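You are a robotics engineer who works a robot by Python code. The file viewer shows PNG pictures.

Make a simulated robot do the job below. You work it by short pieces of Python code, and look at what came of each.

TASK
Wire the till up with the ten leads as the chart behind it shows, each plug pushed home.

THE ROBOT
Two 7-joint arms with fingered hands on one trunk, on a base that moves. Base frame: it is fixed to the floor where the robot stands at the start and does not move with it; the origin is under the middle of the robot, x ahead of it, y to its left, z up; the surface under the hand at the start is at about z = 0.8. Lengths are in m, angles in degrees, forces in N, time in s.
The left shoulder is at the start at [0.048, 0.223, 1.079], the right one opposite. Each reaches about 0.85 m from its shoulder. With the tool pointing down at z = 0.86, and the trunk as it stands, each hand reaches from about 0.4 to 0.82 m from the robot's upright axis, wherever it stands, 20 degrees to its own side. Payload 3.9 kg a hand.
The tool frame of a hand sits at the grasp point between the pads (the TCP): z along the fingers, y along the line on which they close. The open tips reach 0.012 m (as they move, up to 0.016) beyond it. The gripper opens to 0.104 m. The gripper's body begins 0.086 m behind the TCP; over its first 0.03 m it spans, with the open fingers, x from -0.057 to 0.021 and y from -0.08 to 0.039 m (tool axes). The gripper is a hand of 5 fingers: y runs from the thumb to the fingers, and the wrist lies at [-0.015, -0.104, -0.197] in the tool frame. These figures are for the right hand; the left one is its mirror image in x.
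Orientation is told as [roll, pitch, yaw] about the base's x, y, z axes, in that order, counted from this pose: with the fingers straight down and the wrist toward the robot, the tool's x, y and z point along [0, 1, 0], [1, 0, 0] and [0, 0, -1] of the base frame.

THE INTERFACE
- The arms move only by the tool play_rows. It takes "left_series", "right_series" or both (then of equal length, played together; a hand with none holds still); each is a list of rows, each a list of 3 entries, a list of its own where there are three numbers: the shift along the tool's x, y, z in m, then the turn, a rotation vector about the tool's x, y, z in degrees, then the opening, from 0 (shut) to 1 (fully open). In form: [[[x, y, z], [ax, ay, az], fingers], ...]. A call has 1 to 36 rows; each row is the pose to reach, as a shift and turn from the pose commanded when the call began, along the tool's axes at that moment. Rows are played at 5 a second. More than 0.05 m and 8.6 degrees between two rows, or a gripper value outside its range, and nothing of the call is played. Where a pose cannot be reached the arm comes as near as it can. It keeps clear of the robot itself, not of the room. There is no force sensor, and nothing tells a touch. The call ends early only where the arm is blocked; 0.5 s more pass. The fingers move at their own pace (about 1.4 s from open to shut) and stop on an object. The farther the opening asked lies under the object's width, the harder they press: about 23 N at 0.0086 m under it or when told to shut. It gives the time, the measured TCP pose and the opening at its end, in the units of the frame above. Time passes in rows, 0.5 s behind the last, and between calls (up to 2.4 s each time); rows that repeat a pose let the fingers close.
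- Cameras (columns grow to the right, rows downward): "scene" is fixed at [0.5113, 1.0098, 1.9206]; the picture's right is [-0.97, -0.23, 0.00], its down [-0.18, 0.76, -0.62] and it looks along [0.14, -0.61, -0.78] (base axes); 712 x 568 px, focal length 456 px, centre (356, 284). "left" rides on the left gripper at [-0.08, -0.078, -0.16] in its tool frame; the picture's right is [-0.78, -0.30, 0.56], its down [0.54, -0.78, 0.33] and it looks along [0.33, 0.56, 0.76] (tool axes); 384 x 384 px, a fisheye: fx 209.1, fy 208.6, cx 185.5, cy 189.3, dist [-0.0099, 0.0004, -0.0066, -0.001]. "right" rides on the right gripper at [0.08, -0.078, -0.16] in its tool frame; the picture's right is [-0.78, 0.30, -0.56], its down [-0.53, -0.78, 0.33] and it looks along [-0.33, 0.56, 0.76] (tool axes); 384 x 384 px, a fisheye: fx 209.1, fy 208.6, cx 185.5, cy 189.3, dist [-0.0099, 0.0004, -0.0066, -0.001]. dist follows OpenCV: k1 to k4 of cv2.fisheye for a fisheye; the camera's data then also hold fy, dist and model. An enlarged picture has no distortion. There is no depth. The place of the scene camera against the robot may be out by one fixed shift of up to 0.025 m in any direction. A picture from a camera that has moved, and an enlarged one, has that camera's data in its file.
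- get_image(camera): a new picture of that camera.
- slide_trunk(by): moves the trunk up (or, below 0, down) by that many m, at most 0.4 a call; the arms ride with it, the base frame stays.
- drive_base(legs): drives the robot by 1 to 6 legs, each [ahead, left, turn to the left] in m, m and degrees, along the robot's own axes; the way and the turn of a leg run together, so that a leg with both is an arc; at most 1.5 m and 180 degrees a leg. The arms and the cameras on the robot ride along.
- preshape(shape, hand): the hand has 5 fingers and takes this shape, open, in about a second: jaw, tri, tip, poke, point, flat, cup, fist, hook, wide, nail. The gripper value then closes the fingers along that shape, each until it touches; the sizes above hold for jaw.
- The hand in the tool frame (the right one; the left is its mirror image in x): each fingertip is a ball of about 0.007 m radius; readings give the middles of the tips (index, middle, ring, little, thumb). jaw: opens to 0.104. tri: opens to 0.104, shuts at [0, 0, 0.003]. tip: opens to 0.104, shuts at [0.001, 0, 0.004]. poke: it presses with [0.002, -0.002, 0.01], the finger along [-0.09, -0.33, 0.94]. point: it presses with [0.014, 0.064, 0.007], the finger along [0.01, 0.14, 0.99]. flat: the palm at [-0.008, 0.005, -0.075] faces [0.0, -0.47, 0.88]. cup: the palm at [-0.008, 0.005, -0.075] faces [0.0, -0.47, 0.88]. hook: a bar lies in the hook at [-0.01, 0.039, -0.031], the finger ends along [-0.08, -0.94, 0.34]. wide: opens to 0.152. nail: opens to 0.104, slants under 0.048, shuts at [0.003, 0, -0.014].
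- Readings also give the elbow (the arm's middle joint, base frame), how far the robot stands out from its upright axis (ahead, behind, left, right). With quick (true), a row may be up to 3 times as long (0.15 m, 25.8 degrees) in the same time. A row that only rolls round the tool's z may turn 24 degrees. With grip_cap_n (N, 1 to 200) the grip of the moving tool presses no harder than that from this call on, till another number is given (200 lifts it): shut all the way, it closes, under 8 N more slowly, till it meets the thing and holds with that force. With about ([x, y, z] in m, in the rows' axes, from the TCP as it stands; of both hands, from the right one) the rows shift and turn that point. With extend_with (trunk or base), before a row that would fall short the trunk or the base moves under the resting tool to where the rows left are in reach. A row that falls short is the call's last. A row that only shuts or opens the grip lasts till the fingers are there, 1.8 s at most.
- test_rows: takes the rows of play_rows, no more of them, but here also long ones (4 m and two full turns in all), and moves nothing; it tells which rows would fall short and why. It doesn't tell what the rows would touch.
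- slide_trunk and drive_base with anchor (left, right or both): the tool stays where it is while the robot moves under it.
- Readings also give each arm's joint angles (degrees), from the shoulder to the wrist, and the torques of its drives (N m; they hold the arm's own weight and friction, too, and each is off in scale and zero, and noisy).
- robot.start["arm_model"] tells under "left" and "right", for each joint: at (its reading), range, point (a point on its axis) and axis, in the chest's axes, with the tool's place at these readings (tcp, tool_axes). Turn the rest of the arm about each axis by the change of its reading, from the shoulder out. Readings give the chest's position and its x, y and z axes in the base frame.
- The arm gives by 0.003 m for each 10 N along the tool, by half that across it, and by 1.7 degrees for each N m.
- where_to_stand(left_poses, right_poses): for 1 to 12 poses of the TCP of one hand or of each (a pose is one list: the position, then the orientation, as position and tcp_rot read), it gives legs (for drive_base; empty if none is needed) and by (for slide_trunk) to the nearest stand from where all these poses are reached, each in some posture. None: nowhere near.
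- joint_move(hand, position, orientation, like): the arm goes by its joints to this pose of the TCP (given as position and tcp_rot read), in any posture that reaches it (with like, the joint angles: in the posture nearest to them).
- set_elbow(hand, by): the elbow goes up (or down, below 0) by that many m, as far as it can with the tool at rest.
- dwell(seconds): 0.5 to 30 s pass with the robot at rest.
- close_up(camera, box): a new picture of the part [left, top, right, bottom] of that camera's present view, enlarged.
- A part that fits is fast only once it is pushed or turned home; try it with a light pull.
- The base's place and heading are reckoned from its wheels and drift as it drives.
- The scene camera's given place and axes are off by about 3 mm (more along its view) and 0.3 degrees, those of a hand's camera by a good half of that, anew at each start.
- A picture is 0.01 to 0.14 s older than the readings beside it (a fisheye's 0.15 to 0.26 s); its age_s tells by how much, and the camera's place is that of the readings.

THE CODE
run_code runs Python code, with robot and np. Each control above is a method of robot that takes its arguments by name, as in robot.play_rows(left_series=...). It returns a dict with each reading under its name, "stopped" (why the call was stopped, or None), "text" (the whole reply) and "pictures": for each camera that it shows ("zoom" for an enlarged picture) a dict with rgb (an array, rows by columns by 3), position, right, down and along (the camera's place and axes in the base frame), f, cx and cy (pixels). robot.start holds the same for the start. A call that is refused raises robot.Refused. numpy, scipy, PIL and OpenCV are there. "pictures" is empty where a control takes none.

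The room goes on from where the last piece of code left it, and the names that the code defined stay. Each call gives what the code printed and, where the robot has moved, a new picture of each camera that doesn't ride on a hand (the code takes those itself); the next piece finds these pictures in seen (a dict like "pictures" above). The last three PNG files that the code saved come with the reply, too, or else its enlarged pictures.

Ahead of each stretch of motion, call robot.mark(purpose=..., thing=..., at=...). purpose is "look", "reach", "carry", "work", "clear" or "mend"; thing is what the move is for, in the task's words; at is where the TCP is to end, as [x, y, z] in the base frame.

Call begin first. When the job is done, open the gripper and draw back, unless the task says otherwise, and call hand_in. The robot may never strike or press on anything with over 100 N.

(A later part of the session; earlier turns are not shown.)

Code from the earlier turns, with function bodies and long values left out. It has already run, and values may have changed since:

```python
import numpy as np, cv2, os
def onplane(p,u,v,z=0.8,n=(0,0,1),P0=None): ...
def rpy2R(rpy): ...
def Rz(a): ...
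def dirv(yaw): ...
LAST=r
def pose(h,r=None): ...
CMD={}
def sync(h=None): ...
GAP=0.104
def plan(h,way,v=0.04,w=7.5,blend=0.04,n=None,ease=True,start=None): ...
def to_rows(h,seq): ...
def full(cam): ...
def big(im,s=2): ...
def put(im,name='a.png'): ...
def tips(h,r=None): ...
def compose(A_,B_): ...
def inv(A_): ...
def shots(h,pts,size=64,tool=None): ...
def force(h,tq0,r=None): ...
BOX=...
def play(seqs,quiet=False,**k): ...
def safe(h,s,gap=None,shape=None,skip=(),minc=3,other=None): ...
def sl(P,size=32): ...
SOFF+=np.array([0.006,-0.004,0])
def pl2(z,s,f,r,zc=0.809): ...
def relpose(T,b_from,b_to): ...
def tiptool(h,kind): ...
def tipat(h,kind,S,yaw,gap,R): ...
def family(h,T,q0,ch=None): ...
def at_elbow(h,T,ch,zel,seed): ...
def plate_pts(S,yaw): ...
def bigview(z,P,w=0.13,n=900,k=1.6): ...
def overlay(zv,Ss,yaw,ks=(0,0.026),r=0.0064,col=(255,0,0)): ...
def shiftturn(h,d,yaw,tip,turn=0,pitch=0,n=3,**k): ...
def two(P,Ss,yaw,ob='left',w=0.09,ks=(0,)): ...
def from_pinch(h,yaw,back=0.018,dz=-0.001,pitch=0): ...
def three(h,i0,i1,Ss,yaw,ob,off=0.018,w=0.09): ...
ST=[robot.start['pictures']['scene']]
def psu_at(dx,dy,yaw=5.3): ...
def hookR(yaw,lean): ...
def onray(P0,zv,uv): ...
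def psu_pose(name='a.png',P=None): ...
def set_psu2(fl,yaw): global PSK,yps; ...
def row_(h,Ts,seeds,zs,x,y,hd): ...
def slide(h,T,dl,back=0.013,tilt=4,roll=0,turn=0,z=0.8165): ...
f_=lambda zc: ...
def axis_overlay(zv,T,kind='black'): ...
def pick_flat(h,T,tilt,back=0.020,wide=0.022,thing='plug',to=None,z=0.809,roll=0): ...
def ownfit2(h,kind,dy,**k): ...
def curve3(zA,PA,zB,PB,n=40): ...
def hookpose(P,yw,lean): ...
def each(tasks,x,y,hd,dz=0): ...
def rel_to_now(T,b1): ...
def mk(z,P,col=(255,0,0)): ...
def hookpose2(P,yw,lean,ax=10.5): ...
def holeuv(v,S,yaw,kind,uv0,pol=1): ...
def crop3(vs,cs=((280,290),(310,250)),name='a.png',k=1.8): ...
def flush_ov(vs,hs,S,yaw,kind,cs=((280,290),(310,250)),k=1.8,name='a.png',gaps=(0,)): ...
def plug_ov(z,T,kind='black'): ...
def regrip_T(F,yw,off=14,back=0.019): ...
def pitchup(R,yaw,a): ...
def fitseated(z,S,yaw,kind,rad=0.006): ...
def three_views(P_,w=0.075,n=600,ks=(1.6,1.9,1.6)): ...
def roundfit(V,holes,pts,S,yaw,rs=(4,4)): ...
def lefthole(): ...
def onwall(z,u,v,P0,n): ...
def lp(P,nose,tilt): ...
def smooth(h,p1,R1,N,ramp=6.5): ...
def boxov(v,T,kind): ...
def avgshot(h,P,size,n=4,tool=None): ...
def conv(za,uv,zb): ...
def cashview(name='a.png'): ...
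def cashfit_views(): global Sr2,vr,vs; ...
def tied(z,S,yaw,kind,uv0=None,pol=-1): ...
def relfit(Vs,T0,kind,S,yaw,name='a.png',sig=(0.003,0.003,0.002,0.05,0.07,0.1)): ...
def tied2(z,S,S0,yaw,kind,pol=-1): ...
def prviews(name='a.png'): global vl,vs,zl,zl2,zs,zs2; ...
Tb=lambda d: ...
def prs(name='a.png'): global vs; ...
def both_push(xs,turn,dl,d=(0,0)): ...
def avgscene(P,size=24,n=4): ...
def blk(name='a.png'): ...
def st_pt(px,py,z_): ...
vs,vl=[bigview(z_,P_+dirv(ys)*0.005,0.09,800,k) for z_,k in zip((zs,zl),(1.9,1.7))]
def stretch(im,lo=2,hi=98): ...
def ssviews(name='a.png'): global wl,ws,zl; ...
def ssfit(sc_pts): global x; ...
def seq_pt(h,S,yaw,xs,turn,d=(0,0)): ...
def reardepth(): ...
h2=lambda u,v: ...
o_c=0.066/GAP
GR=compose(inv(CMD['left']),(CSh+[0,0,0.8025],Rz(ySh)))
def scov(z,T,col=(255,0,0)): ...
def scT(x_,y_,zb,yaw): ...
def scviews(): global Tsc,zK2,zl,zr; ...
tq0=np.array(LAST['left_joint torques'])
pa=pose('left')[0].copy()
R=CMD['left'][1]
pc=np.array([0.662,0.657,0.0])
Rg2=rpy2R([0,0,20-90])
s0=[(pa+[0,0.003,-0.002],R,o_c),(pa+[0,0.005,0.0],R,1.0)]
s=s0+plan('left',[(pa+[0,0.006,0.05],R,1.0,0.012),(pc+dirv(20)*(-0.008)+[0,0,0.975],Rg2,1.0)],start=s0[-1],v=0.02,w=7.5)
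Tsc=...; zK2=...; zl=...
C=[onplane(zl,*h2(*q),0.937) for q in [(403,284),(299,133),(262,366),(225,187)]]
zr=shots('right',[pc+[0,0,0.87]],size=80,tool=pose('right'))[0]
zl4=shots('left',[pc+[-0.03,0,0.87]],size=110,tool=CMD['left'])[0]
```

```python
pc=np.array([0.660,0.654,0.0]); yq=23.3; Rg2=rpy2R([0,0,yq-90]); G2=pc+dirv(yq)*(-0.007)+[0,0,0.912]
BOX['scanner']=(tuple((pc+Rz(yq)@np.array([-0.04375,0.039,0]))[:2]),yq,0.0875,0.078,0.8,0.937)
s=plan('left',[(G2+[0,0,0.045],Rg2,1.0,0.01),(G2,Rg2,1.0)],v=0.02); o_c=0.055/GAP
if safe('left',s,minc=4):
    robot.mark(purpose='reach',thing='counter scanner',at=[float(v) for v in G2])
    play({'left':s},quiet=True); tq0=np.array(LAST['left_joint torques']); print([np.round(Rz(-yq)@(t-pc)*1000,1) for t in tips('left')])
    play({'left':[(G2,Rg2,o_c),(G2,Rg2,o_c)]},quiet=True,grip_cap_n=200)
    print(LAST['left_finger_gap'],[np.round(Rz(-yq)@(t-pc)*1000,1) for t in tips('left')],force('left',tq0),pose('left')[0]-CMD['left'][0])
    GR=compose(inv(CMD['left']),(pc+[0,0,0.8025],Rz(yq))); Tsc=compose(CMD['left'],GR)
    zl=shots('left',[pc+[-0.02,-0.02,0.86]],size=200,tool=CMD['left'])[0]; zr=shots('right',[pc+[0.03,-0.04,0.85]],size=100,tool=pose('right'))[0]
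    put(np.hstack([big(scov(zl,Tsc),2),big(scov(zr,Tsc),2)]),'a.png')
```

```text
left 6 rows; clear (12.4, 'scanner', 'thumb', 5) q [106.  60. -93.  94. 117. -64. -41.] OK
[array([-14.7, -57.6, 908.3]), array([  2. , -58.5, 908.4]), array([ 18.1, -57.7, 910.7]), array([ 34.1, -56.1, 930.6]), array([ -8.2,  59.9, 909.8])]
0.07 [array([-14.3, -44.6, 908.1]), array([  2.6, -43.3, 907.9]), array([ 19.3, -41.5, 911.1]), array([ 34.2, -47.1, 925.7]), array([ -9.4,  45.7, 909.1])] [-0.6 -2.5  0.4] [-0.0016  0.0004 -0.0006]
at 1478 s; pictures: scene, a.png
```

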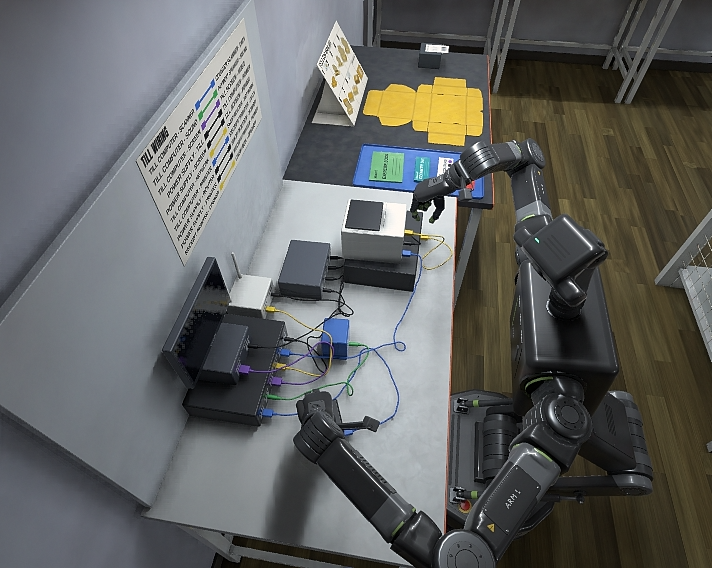

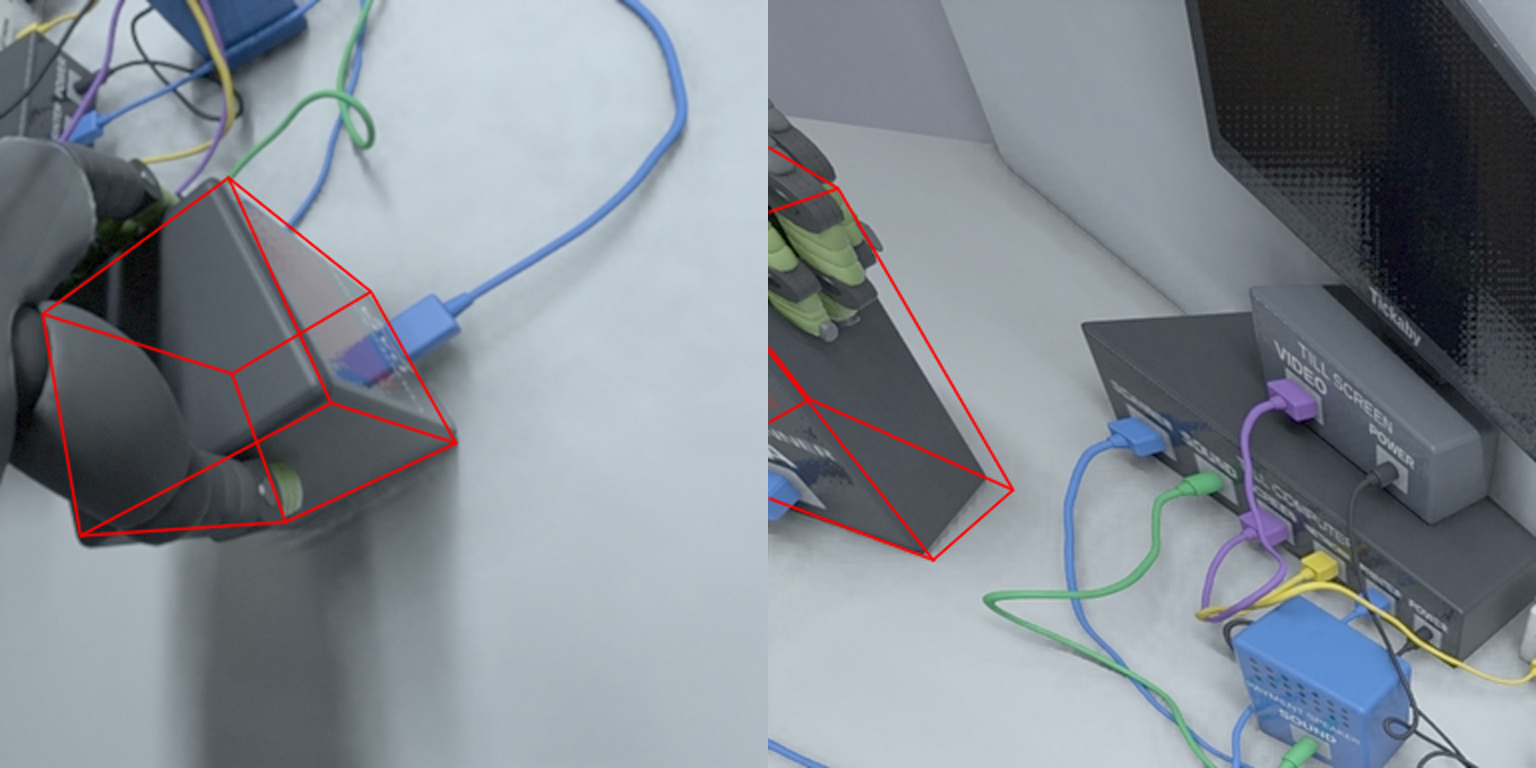

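```python
robot.mark(purpose='carry',thing='counter scanner (back to its place)',at=[float(v) for v in scT(0.707,0.553,0.8025,17)[0]])
s=plan('left',[scT(0.6605,0.653,0.8040,yq)+(o_c,0.001),scT(0.683,0.603,0.8040,20)+(o_c,)],v=0.008,w=3)
play({'left':s},quiet=True); print(LAST['stopped'],LAST['left_finger_gap'],pose('left')[0]-CMD['left'][0],force('left',tq0))
def scv2():
    global Tsc,zl,zr
    Tsc=compose(CMD['left'],GR); zl=shots('left',[Tsc[0]+[-0.02,-0.03,0.04]],size=180,tool=CMD['left'])[0]; zr=shots('right',[np.array([0.70,0.54,0.84])],size=80,tool=pose('right'))[0]
    put(np.hstack([big(scov(zl,Tsc),2),big((255*(zr['rgb']/255.)**0.7).astype(np.uint8),2)]),'a.png')
scv2()
```

```text
None 0.0701 [-0.0017 -0.0001 -0.0016] [-0.7 -0.4  5.9]
at 1480 s; pictures: scene, a.png
```

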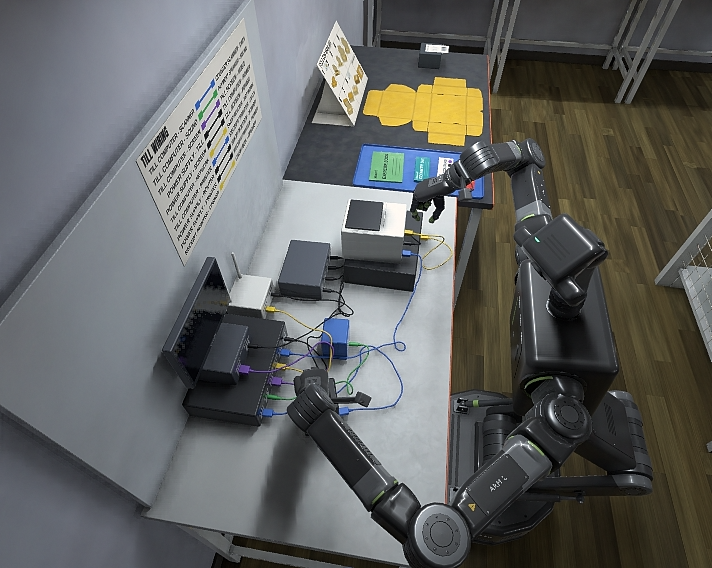

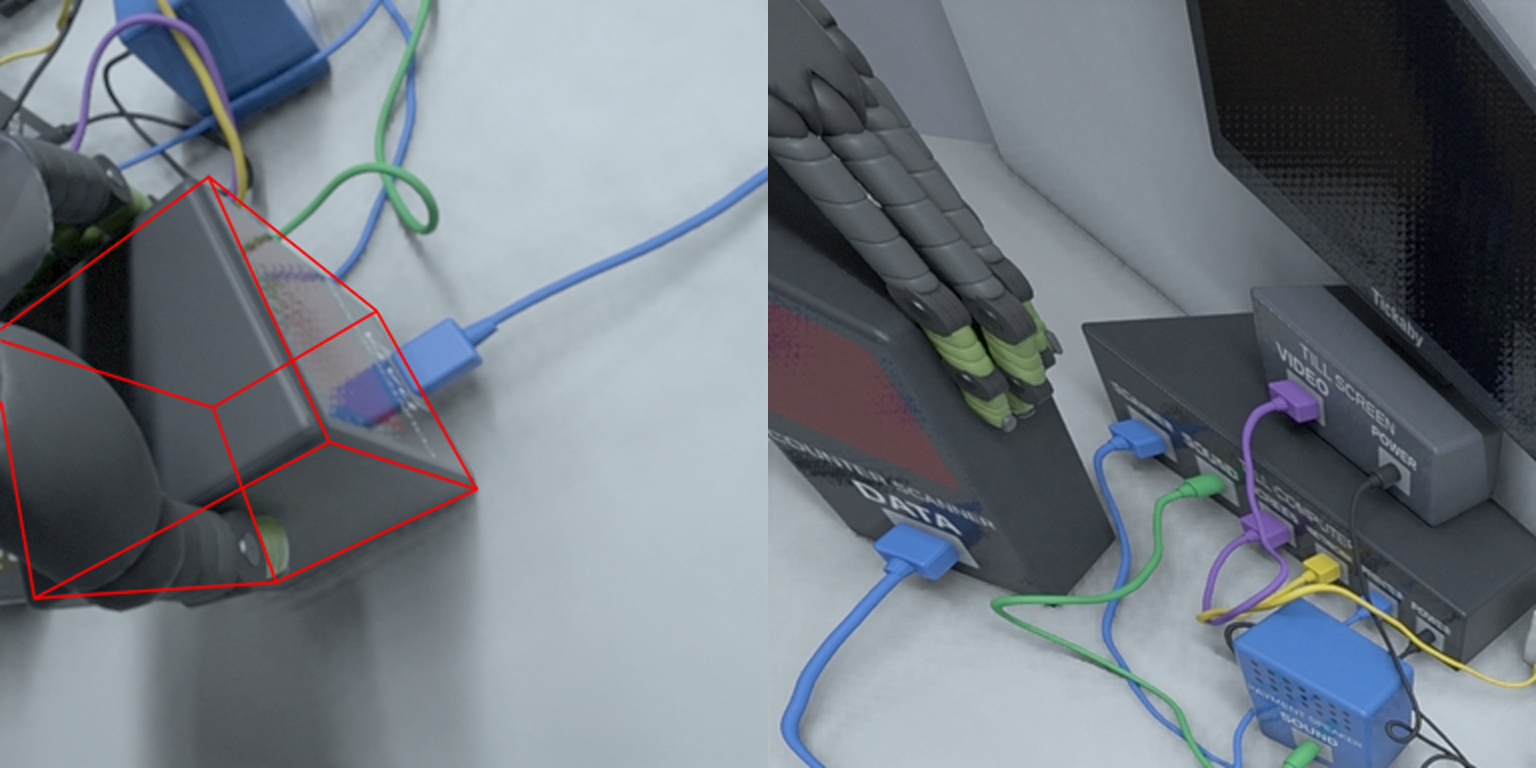

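```python
s=plan('left',[scT(0.709,0.551,0.8035,16.5)+(o_c,)],v=0.007,w=3)
play({'left':s},quiet=True); print(LAST['stopped'],LAST['left_finger_gap'],pose('left')[0]-CMD['left'][0],force('left',tq0))
scv2(); zK2=sl(np.array([0.70,0.52,0.85]),150); put(scov(zK2,Tsc),'b.png')
```

```text
None 0.0699 [-0.0006  0.0008 -0.0008] [ 1.  -2.   3.6]
at 1483 s; pictures: scene, a.png, b.png
```

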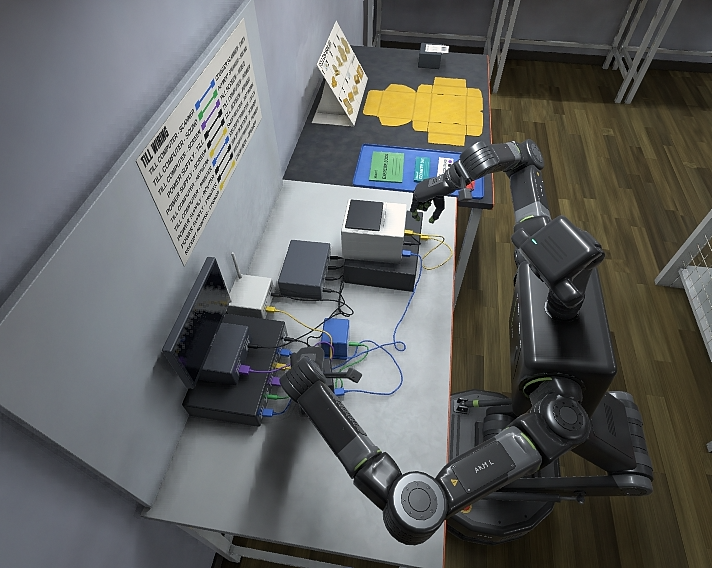

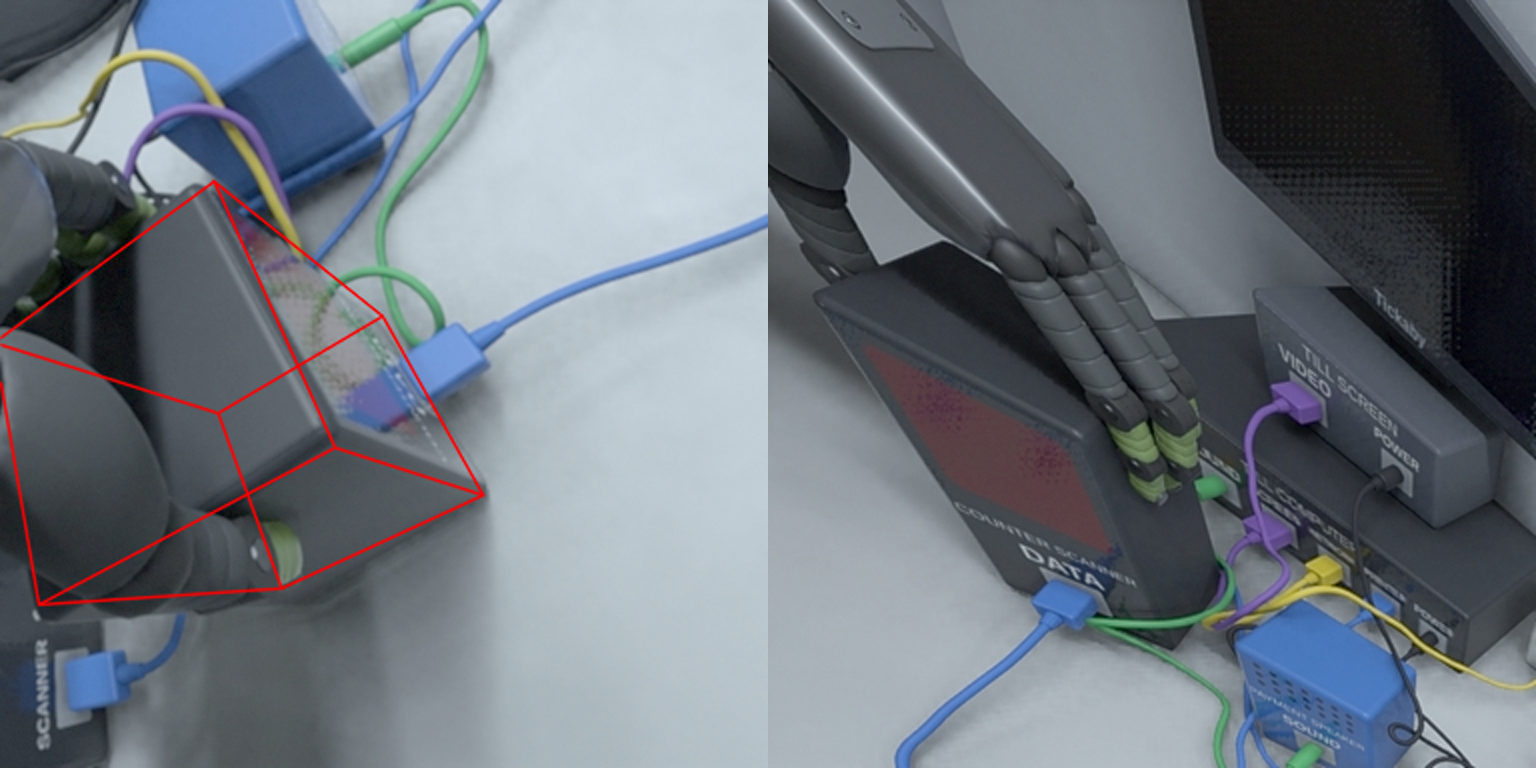

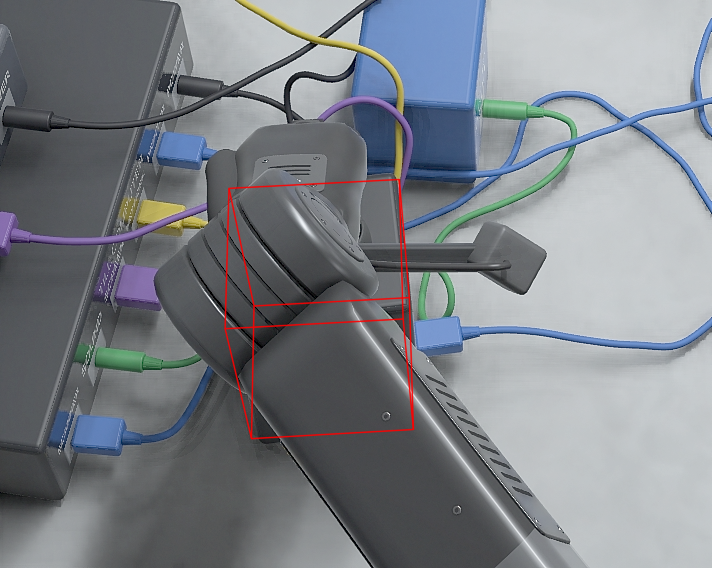

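```python
zq=avgscene(np.array([0.67,0.54,0.92]),56); put((255*(zq['rgb']/255.)**0.6).astype(np.uint8),'a.png')
a=onplane(zK2,410,307,0.936); b=onplane(zK2,398,175,0.936); c2=onplane(zK2,258,444,0.8025); yw=np.degrees(np.arctan2(*(a-b)[[1,0]]))-90
cen=(a+b)/2+dirv(yw)*0.04375; print(a,b,yw,cen,'from back-left',c2+Rz(yw)@np.array([-0.04375,-0.039,0]))
# start picture, enlarged the same way
def stcrop(P,w=0.16,n=700):
    z=dict(ST[0]); z['position']=np.array(z['position'])+SOFF; return bigview(z,P,w,n,1.9)
v0=stcrop(np.array([0.735,0.518,0.90]),0.22,800); put(scov(dict(v0,rgb=(255*(v0['rgb']/255.)**(1/0.6)).astype(np.uint8)),(np.array([0.735,0.518,0.8025]),Rz(4))),'b.png')
```

```text
[0.6543 0.5682 0.936 ] [0.6794 0.498  0.936 ] 19.67214364748186 [0.7081 0.5478 0.936 ] from back-left [0.7073 0.5513 0.8025]
at 1483 s; pictures: a.png, b.png
```

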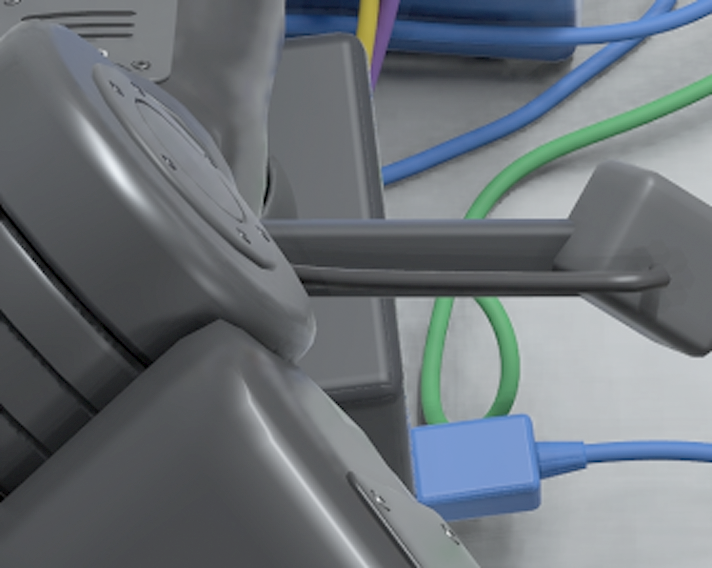

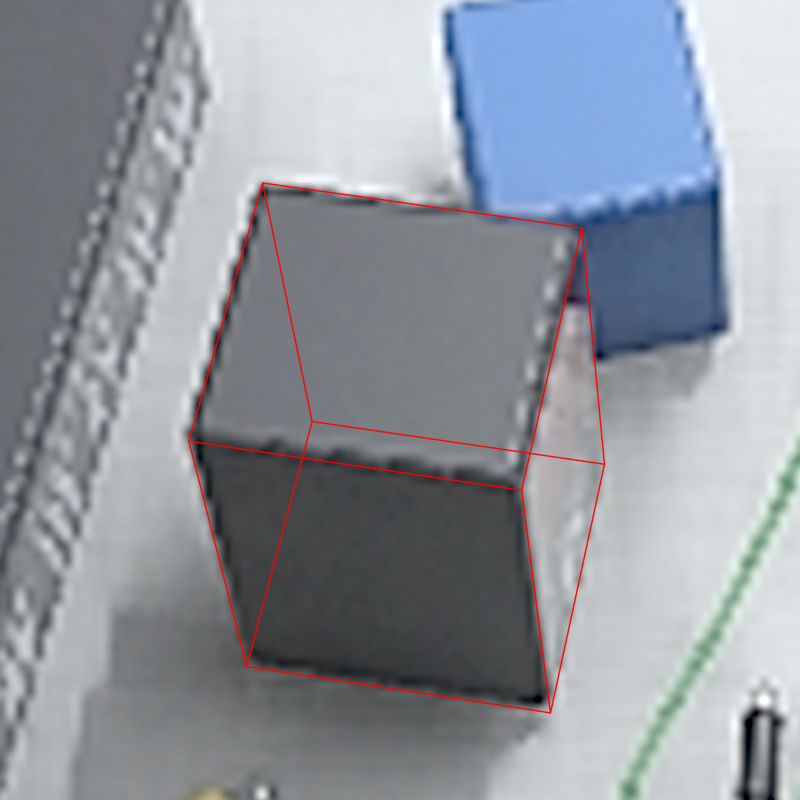

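```python
T1=scT(0.711,0.5475,0.8033,16); T2_=scT(0.711,0.5475,0.8020,16); ow=0.096/GAP
s=[T1+(o_c,),T2_+(o_c,),T2_+(o_c,),T2_+(ow,)]
play({'left':s},quiet=True); print(LAST['left_finger_gap'],[np.round(Rz(-19)@(t-np.array([0.711,0.5475,0]))*1000,1) for t in tips('left')],force('left',tq0))
robot.mark(purpose='clear',thing='counter scanner',at=[0.47,0.66,1.08])
Hl=(np.array([0.47,0.70,1.08]),rpy2R([0,0,-45]))
BOX['scanner']=(tuple((np.array([0.711,0.5475,0])+Rz(17)@np.array([-0.04375,0.039,0]))[:2]),17,0.0875,0.078,0.8,0.937)
s=plan('left',[(T2_[0]+[0,0,0.075],T2_[1],ow,0.015),(Hl[0],Hl[1],1.0)],v=0.03,w=6)
print(safe('left',s,minc=2)); scv2()
```

```text
0.0909 [array([-15.5, -54.3, 907.8]), array([  1.1, -54.8, 907.3]), array([ 17.1, -56.8, 911.9]), array([ 32.7, -57.2, 929.9]), array([ -4.5,  54.2, 909.1])] [-0.9  1.4  3. ]
left 15 rows; clear (8.9, 'scanner', 'index', 0) q [138.  85. -85. 120. 121. -87.  -3.] OK
True
at 1486 s; pictures: scene, a.png
```

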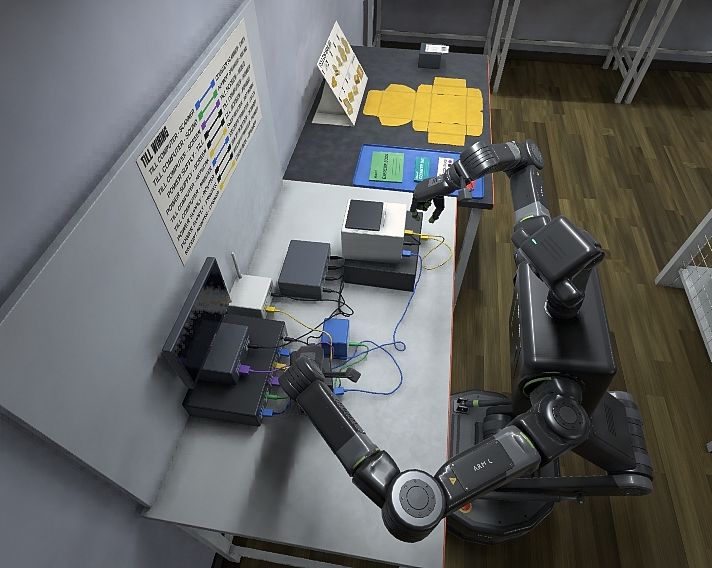

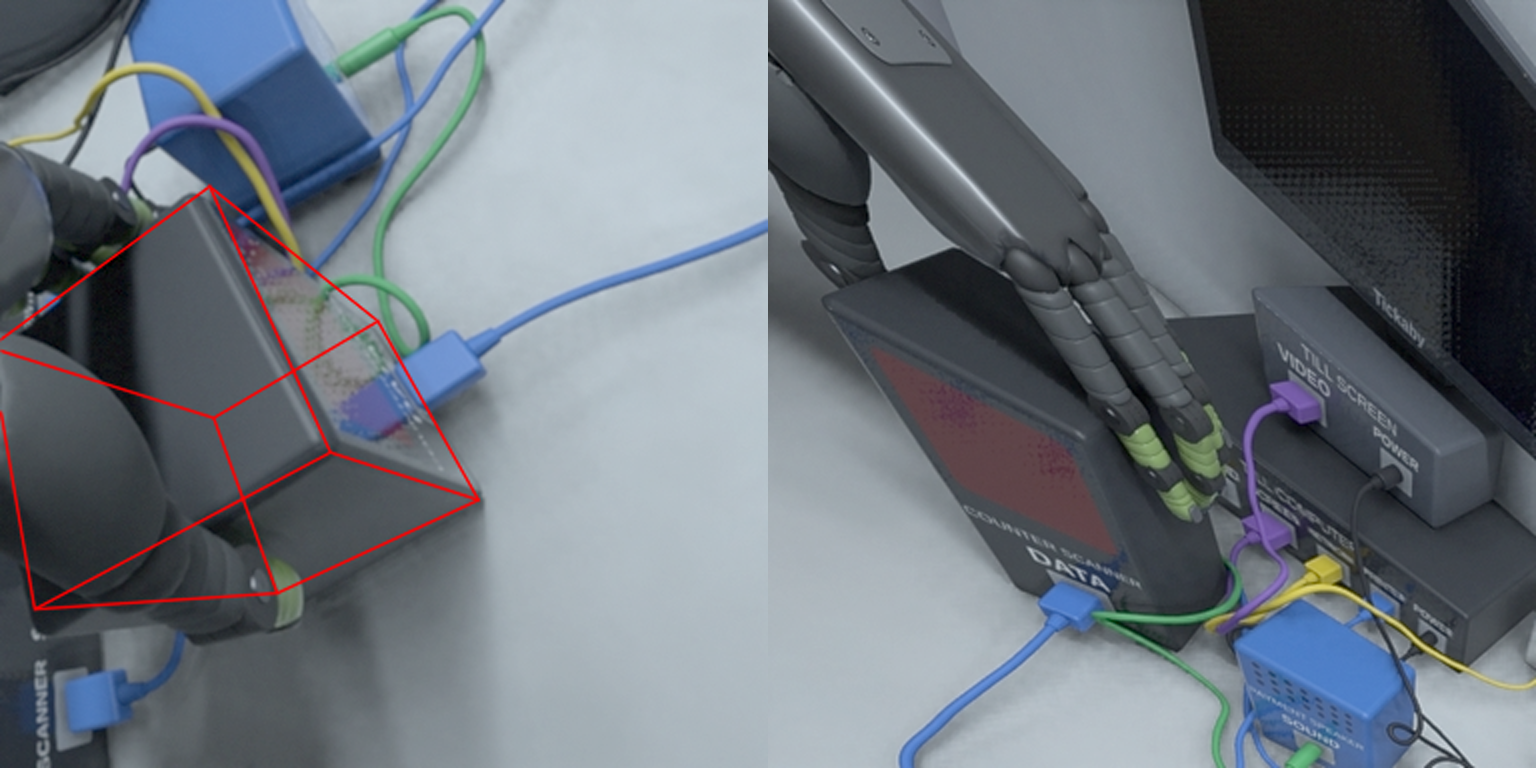

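```python
sync('right'); print(CMD['right'][0])
sR=plan('right',[((0.46,0.03,1.11),CMD['right'][1],1.0)],n=len(s))
t_=robot.test_rows(left_series=to_rows('left',s),right_series=to_rows('right',sR))['text']; print(t_[:200]); safe('right',sR)
if 'every row' in t_:
    play({'left':s,'right':sR},quiet=True); print(LAST['stopped'],LAST['left_position'],LAST['right_position'],LAST['left_finger_gap'],LAST['right_finger_gap'])
z=full('scene'); put(big(z['rgb'],2),'a.png'); zK2=sl(np.array([0.72,0.50,0.85]),170); put((255*(zK2['rgb']/255.)**0.7).astype(np.uint8),'b.png')
```

```text
[0.5216 0.0886 1.0588]
every row is in reach
left fingertips at the last pose, as now bent (base frame): [[0.503, 0.657, 1.075], [0.515, 0.669, 1.075], [0.527, 0.679, 1.079], [0.538, 0.691, 1.097], [0.431, 0.737, 1.076]]
ri
right 15 rows; clear (56.1, 'printer', 'index', 0) q [ 164.   89.  -92.  128.  105. -111.   43.] OK
None [0.47, 0.6998, 1.0775] [0.4609, 0.0297, 1.1095] 0.0995 0.1036
at 1490 s; pictures: scene, a.png, b.png
```

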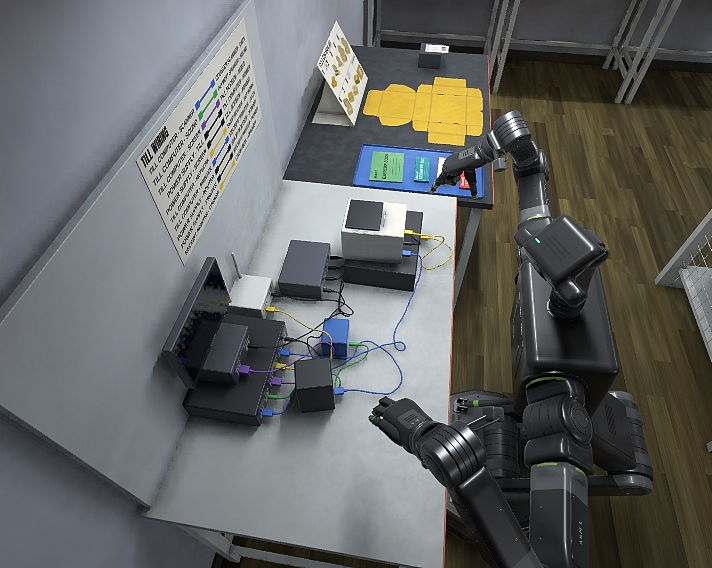

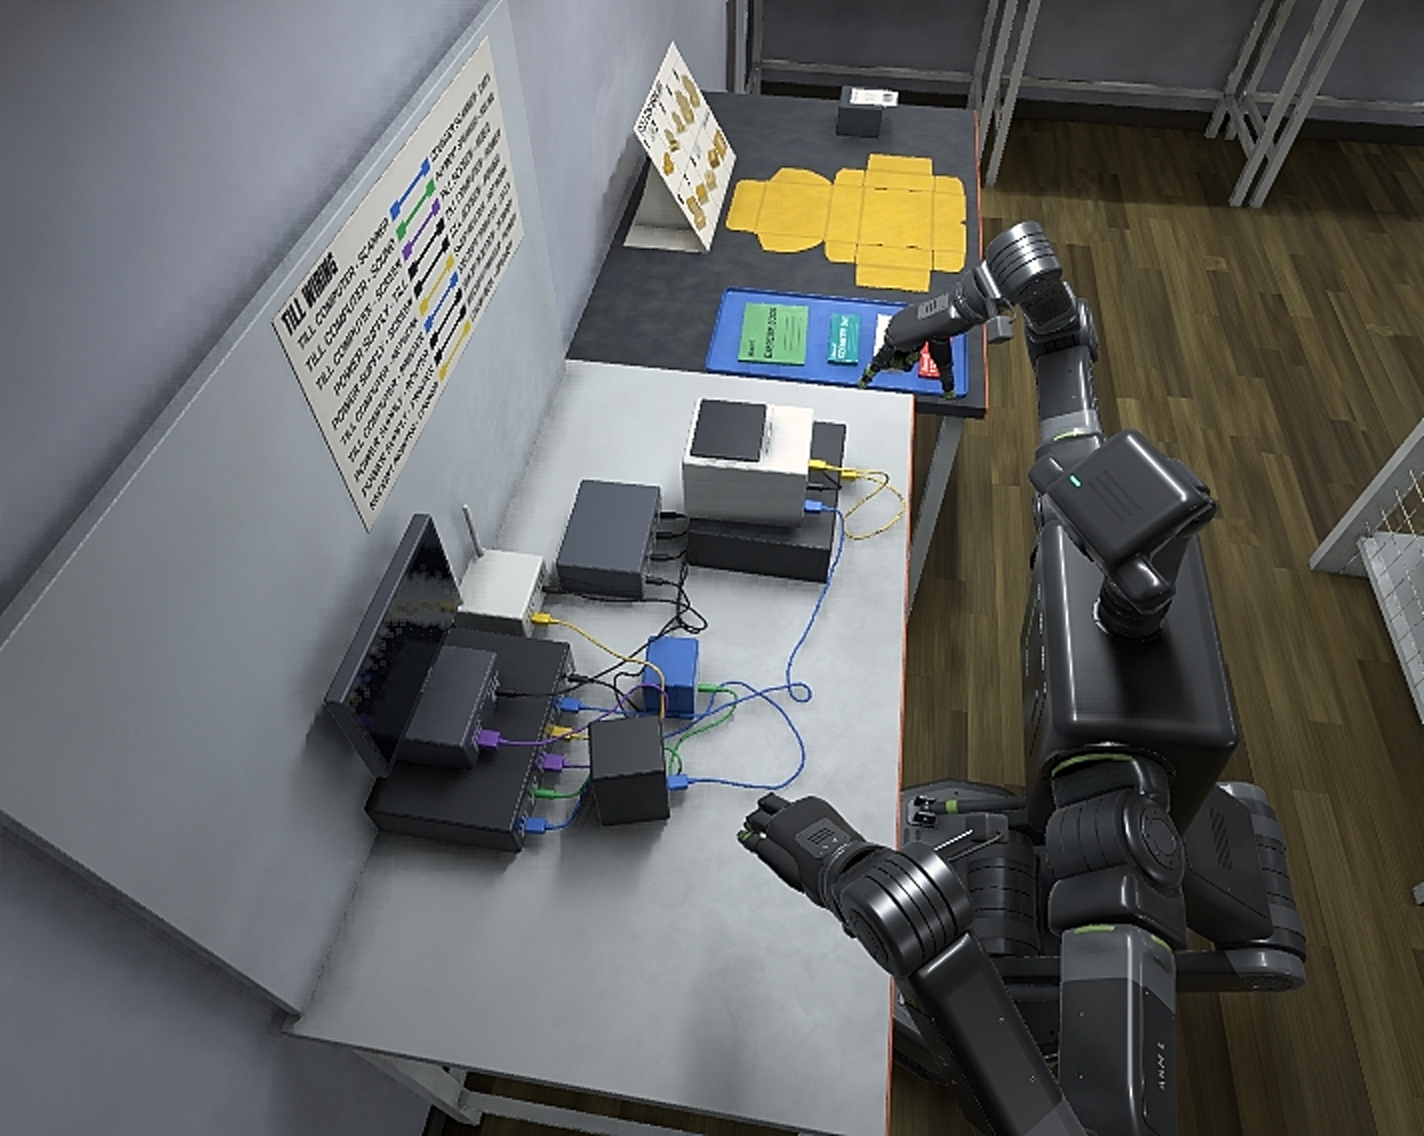

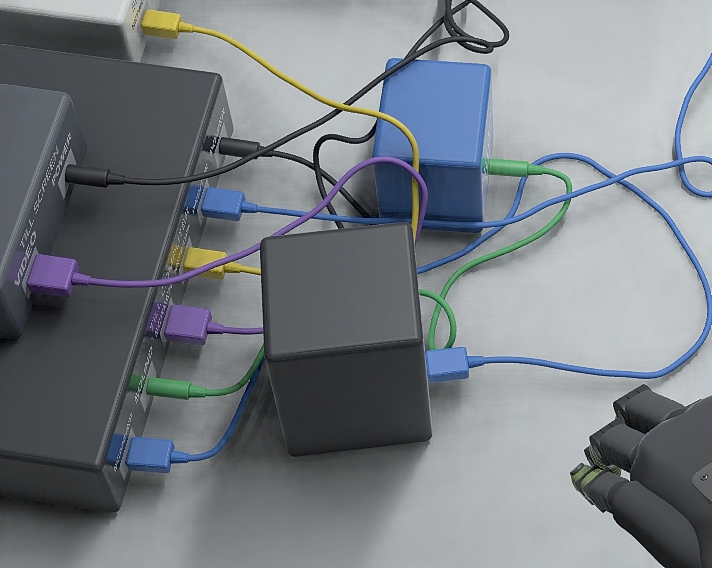

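```python
top=[onplane(zK2,*q,0.936) for q in [(421,343),(410,222),(259,238),(264,361)]]; bot=[onplane(zK2,*q,0.8025) for q in [(433,440),(288,457)]]
cen=np.mean(top,0); yw=np.degrees(np.arctan2(*(top[3]-top[0])[[1,0]])); print('top',[np.round(t[:2],4) for t in top],'bottom',[np.round(t[:2],4) for t in bot]); print('centre',cen,'yaw',yw,'from start',np.linalg.norm(cen[:2]-[0.735,0.518]))
Tn=(np.r_[cen[:2],0.8025],Rz(yw)); zq=avgscene(np.r_[cen[:2],0.87],90); put(scov(zq,Tn),'a.png')
now=dict(full('scene')); now['position']=np.array(now['position'])+SOFF; st=dict(ST[0]); st['position']=np.array(st['position'])+SOFF
A=big(st['rgb'][170:450,150:480],4).astype(float); B=big(now['rgb'][170:450,150:480],4).astype(float)
put(np.dstack([A.mean(2),B.mean(2),B.mean(2)]).clip(0,255).astype(np.uint8),'b.png')
```

```text
top [array([0.6561, 0.5693]), array([0.6823, 0.4963]), array([0.7654, 0.5265]), array([0.7386, 0.5998])] bottom [array([0.6542, 0.5687]), array([0.7379, 0.5995])]
centre [0.7106 0.548  0.936 ] yaw 20.25523914041627 from start 0.038661053798688824
at 1490 s; pictures: a.png, b.png
```

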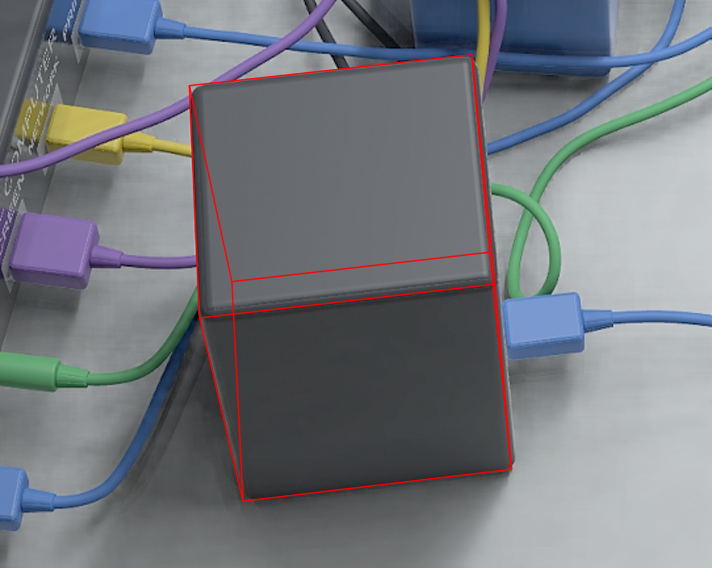

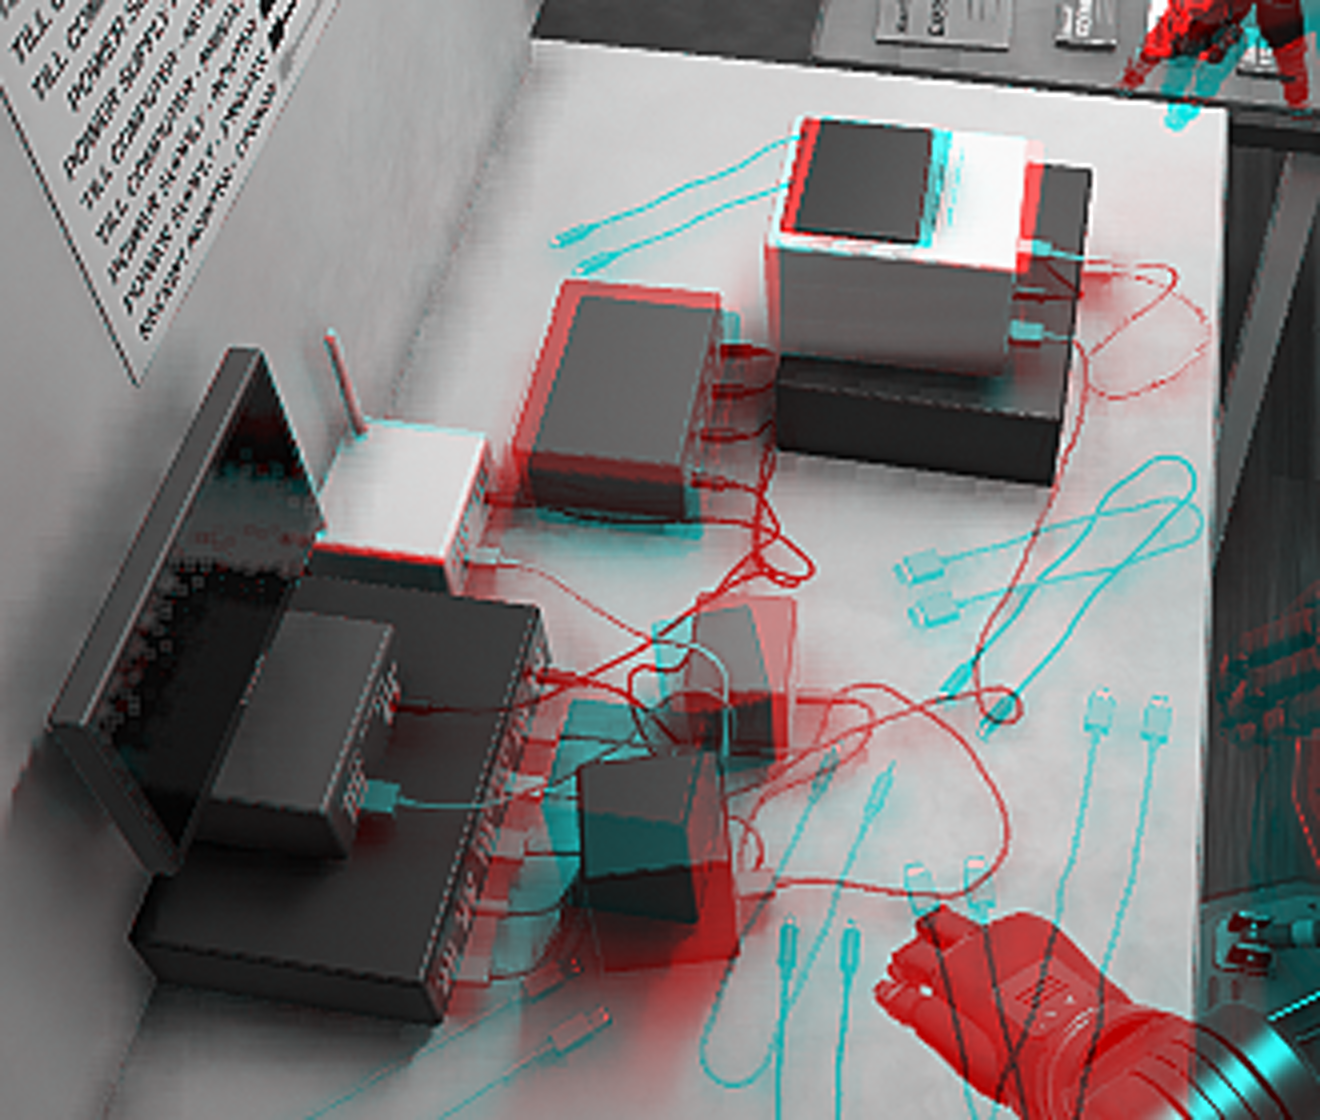

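```python
Psp=np.array([0.70,0.395,0.87]); va=bigview(st,Psp,0.2,700,1.7); vb=bigview(avgscene(Psp,90),Psp,0.2,700,1.7)
put(np.hstack([va['rgb'],vb['rgb']]),'a.png')
Pps=np.array([0.85,0.15,0.85]); vc=bigview(st,Pps,0.32,700,1.7); vd=bigview(avgscene(Pps,130),Pps,0.32,700,1.7)
put(np.hstack([vc['rgb'],vd['rgb']]),'b.png')
```

```text
at 1490 s; pictures: a.png, b.png
```

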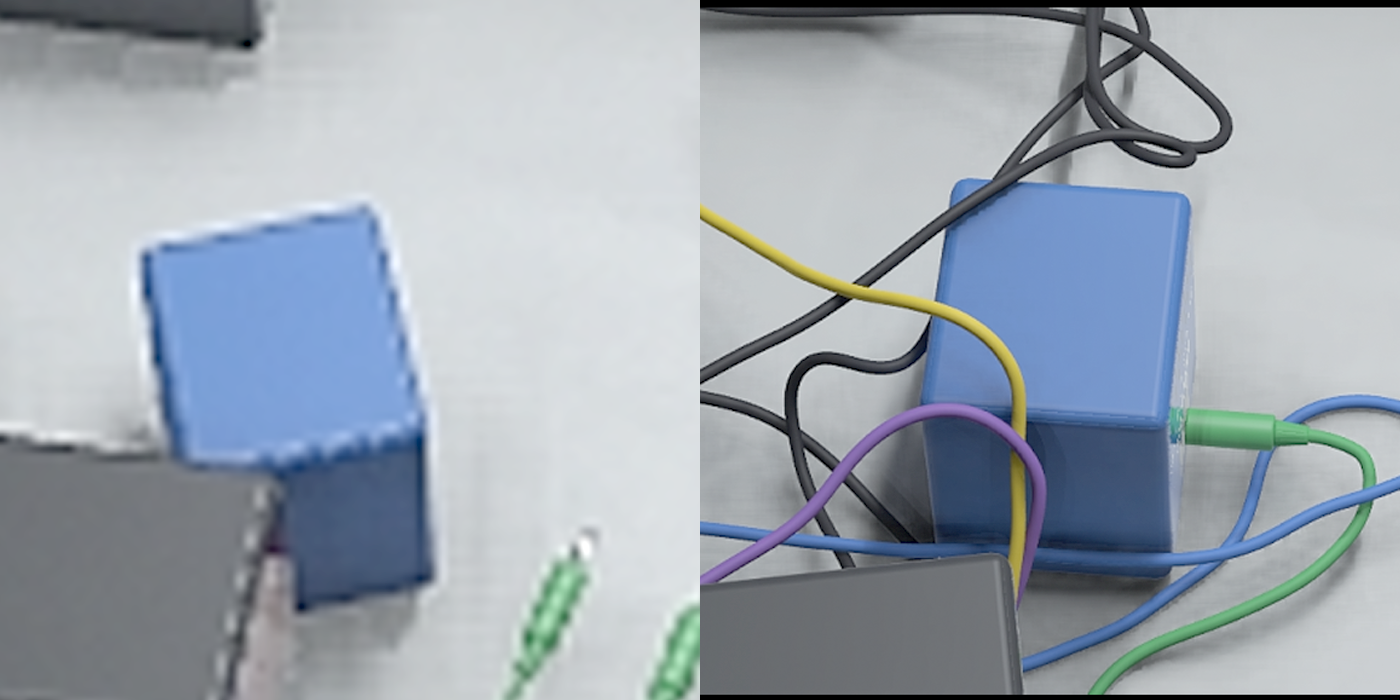

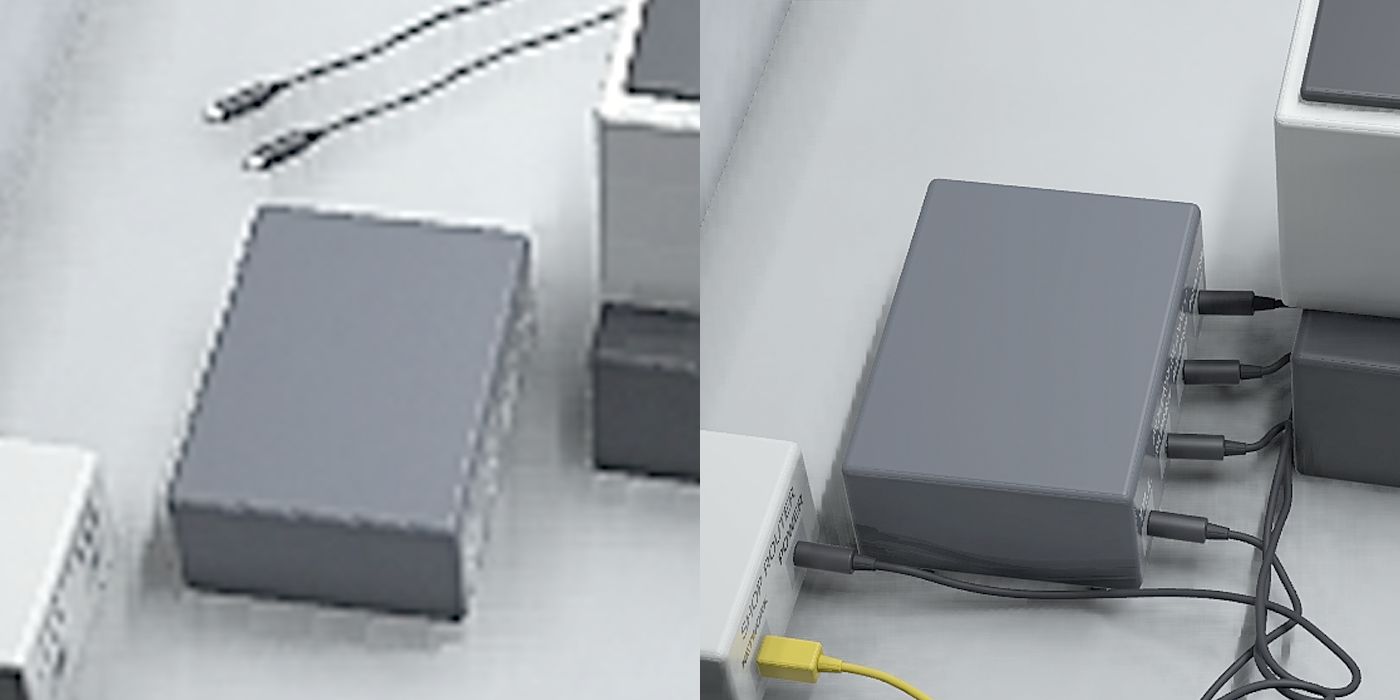

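```python
def quad(v,Qs,z_):
    P=np.array([onplane(v,*q,z_) for q in Qs]); return P.mean(0)[:2],np.degrees(np.arctan2(*((P[3]-P[0]+P[2]-P[1])[[1,0]])))
a=quad(va,[(424,420),(375,203),(141,250),(182,478)],0.894); b=quad(vb,[(470,422),(490,193),(254,177),(220,404)],0.894); print('speaker',a,b,np.linalg.norm(a[0]-b[0]),b[1]-a[1])
a=quad(vc,[(462,532),(531,235),(259,205),(168,502)],0.871); b=quad(vd,[(433,500),(500,203),(232,178),(142,473)],0.871); print('psu',a,b,np.linalg.norm(a[0]-b[0]),b[1]-a[1])
ZS={}
PL={'PC.SCANNER':(vs,None)}
f=full('scene')
px={'PC.SCANNER':(264,412),'PC.SOUND':(268,397),'PC.SCREEN':(273,381),'PC.NETWORK':(277,366),'PC.PRINTER':(282,353),'PC.POWER':(286,339),'SCR.VIDEO':(241,369),'SCR.POWER':(250,346),'RT.NETWORK':(268,309),'RT.POWER':(274,295),
    'PSU.TILL':(324,290),'PSU.SCREEN':(327,278),'PSU.ROUTER':(330,268),'PSU.PRINTER':(332,258),'SPK.SOUND':(351,344),'SCN.DATA':(336,391),'P.DATA':(404,254),'P.POWER':(405,244),'P.OPENER':(406,233),'CASH.OPENER':(423,237)}
tiles=[]
for k,(u_,v_) in px.items():
    ims=[robot.close_up(camera='scene',box=[u_-12,v_-10,u_+12,v_+9])['pictures']['zoom']['rgb'].astype(float) for _ in range(2)]
    im=np.mean(ims,0); H,W=im.shape[:2]; im=im[int(H*0.15):int(H*0.85),int(W*0.2):int(W*0.88)]; im=cv2.resize((255*np.clip(im/255*1.15,0,1)**0.65).astype(np.uint8),(320,263),interpolation=cv2.INTER_AREA).copy()
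    cv2.putText(im,k,(4,16),0,0.55,(255,0,0),2); tiles.append(im)
put(np.vstack([np.hstack(tiles[i*5:i*5+5]) for i in range(2)]),'a.png'); put(np.vstack([np.hstack(tiles[i*5:i*5+5]) for i in range(2,4)]),'b.png')
```

```text
speaker (array([0.7152, 0.4092]), np.float64(27.77227227068505)) (array([0.6974, 0.392 ]), np.float64(8.41597923823049)) 0.02481692328464339 -19.35629303245456
psu (array([0.8382, 0.1737]), np.float64(5.211325956683546)) (array([0.8556, 0.1596]), np.float64(6.1341494748550245)) 0.022426232302438148 0.9228235181714783
at 1490 s; pictures: a.png, b.png
```

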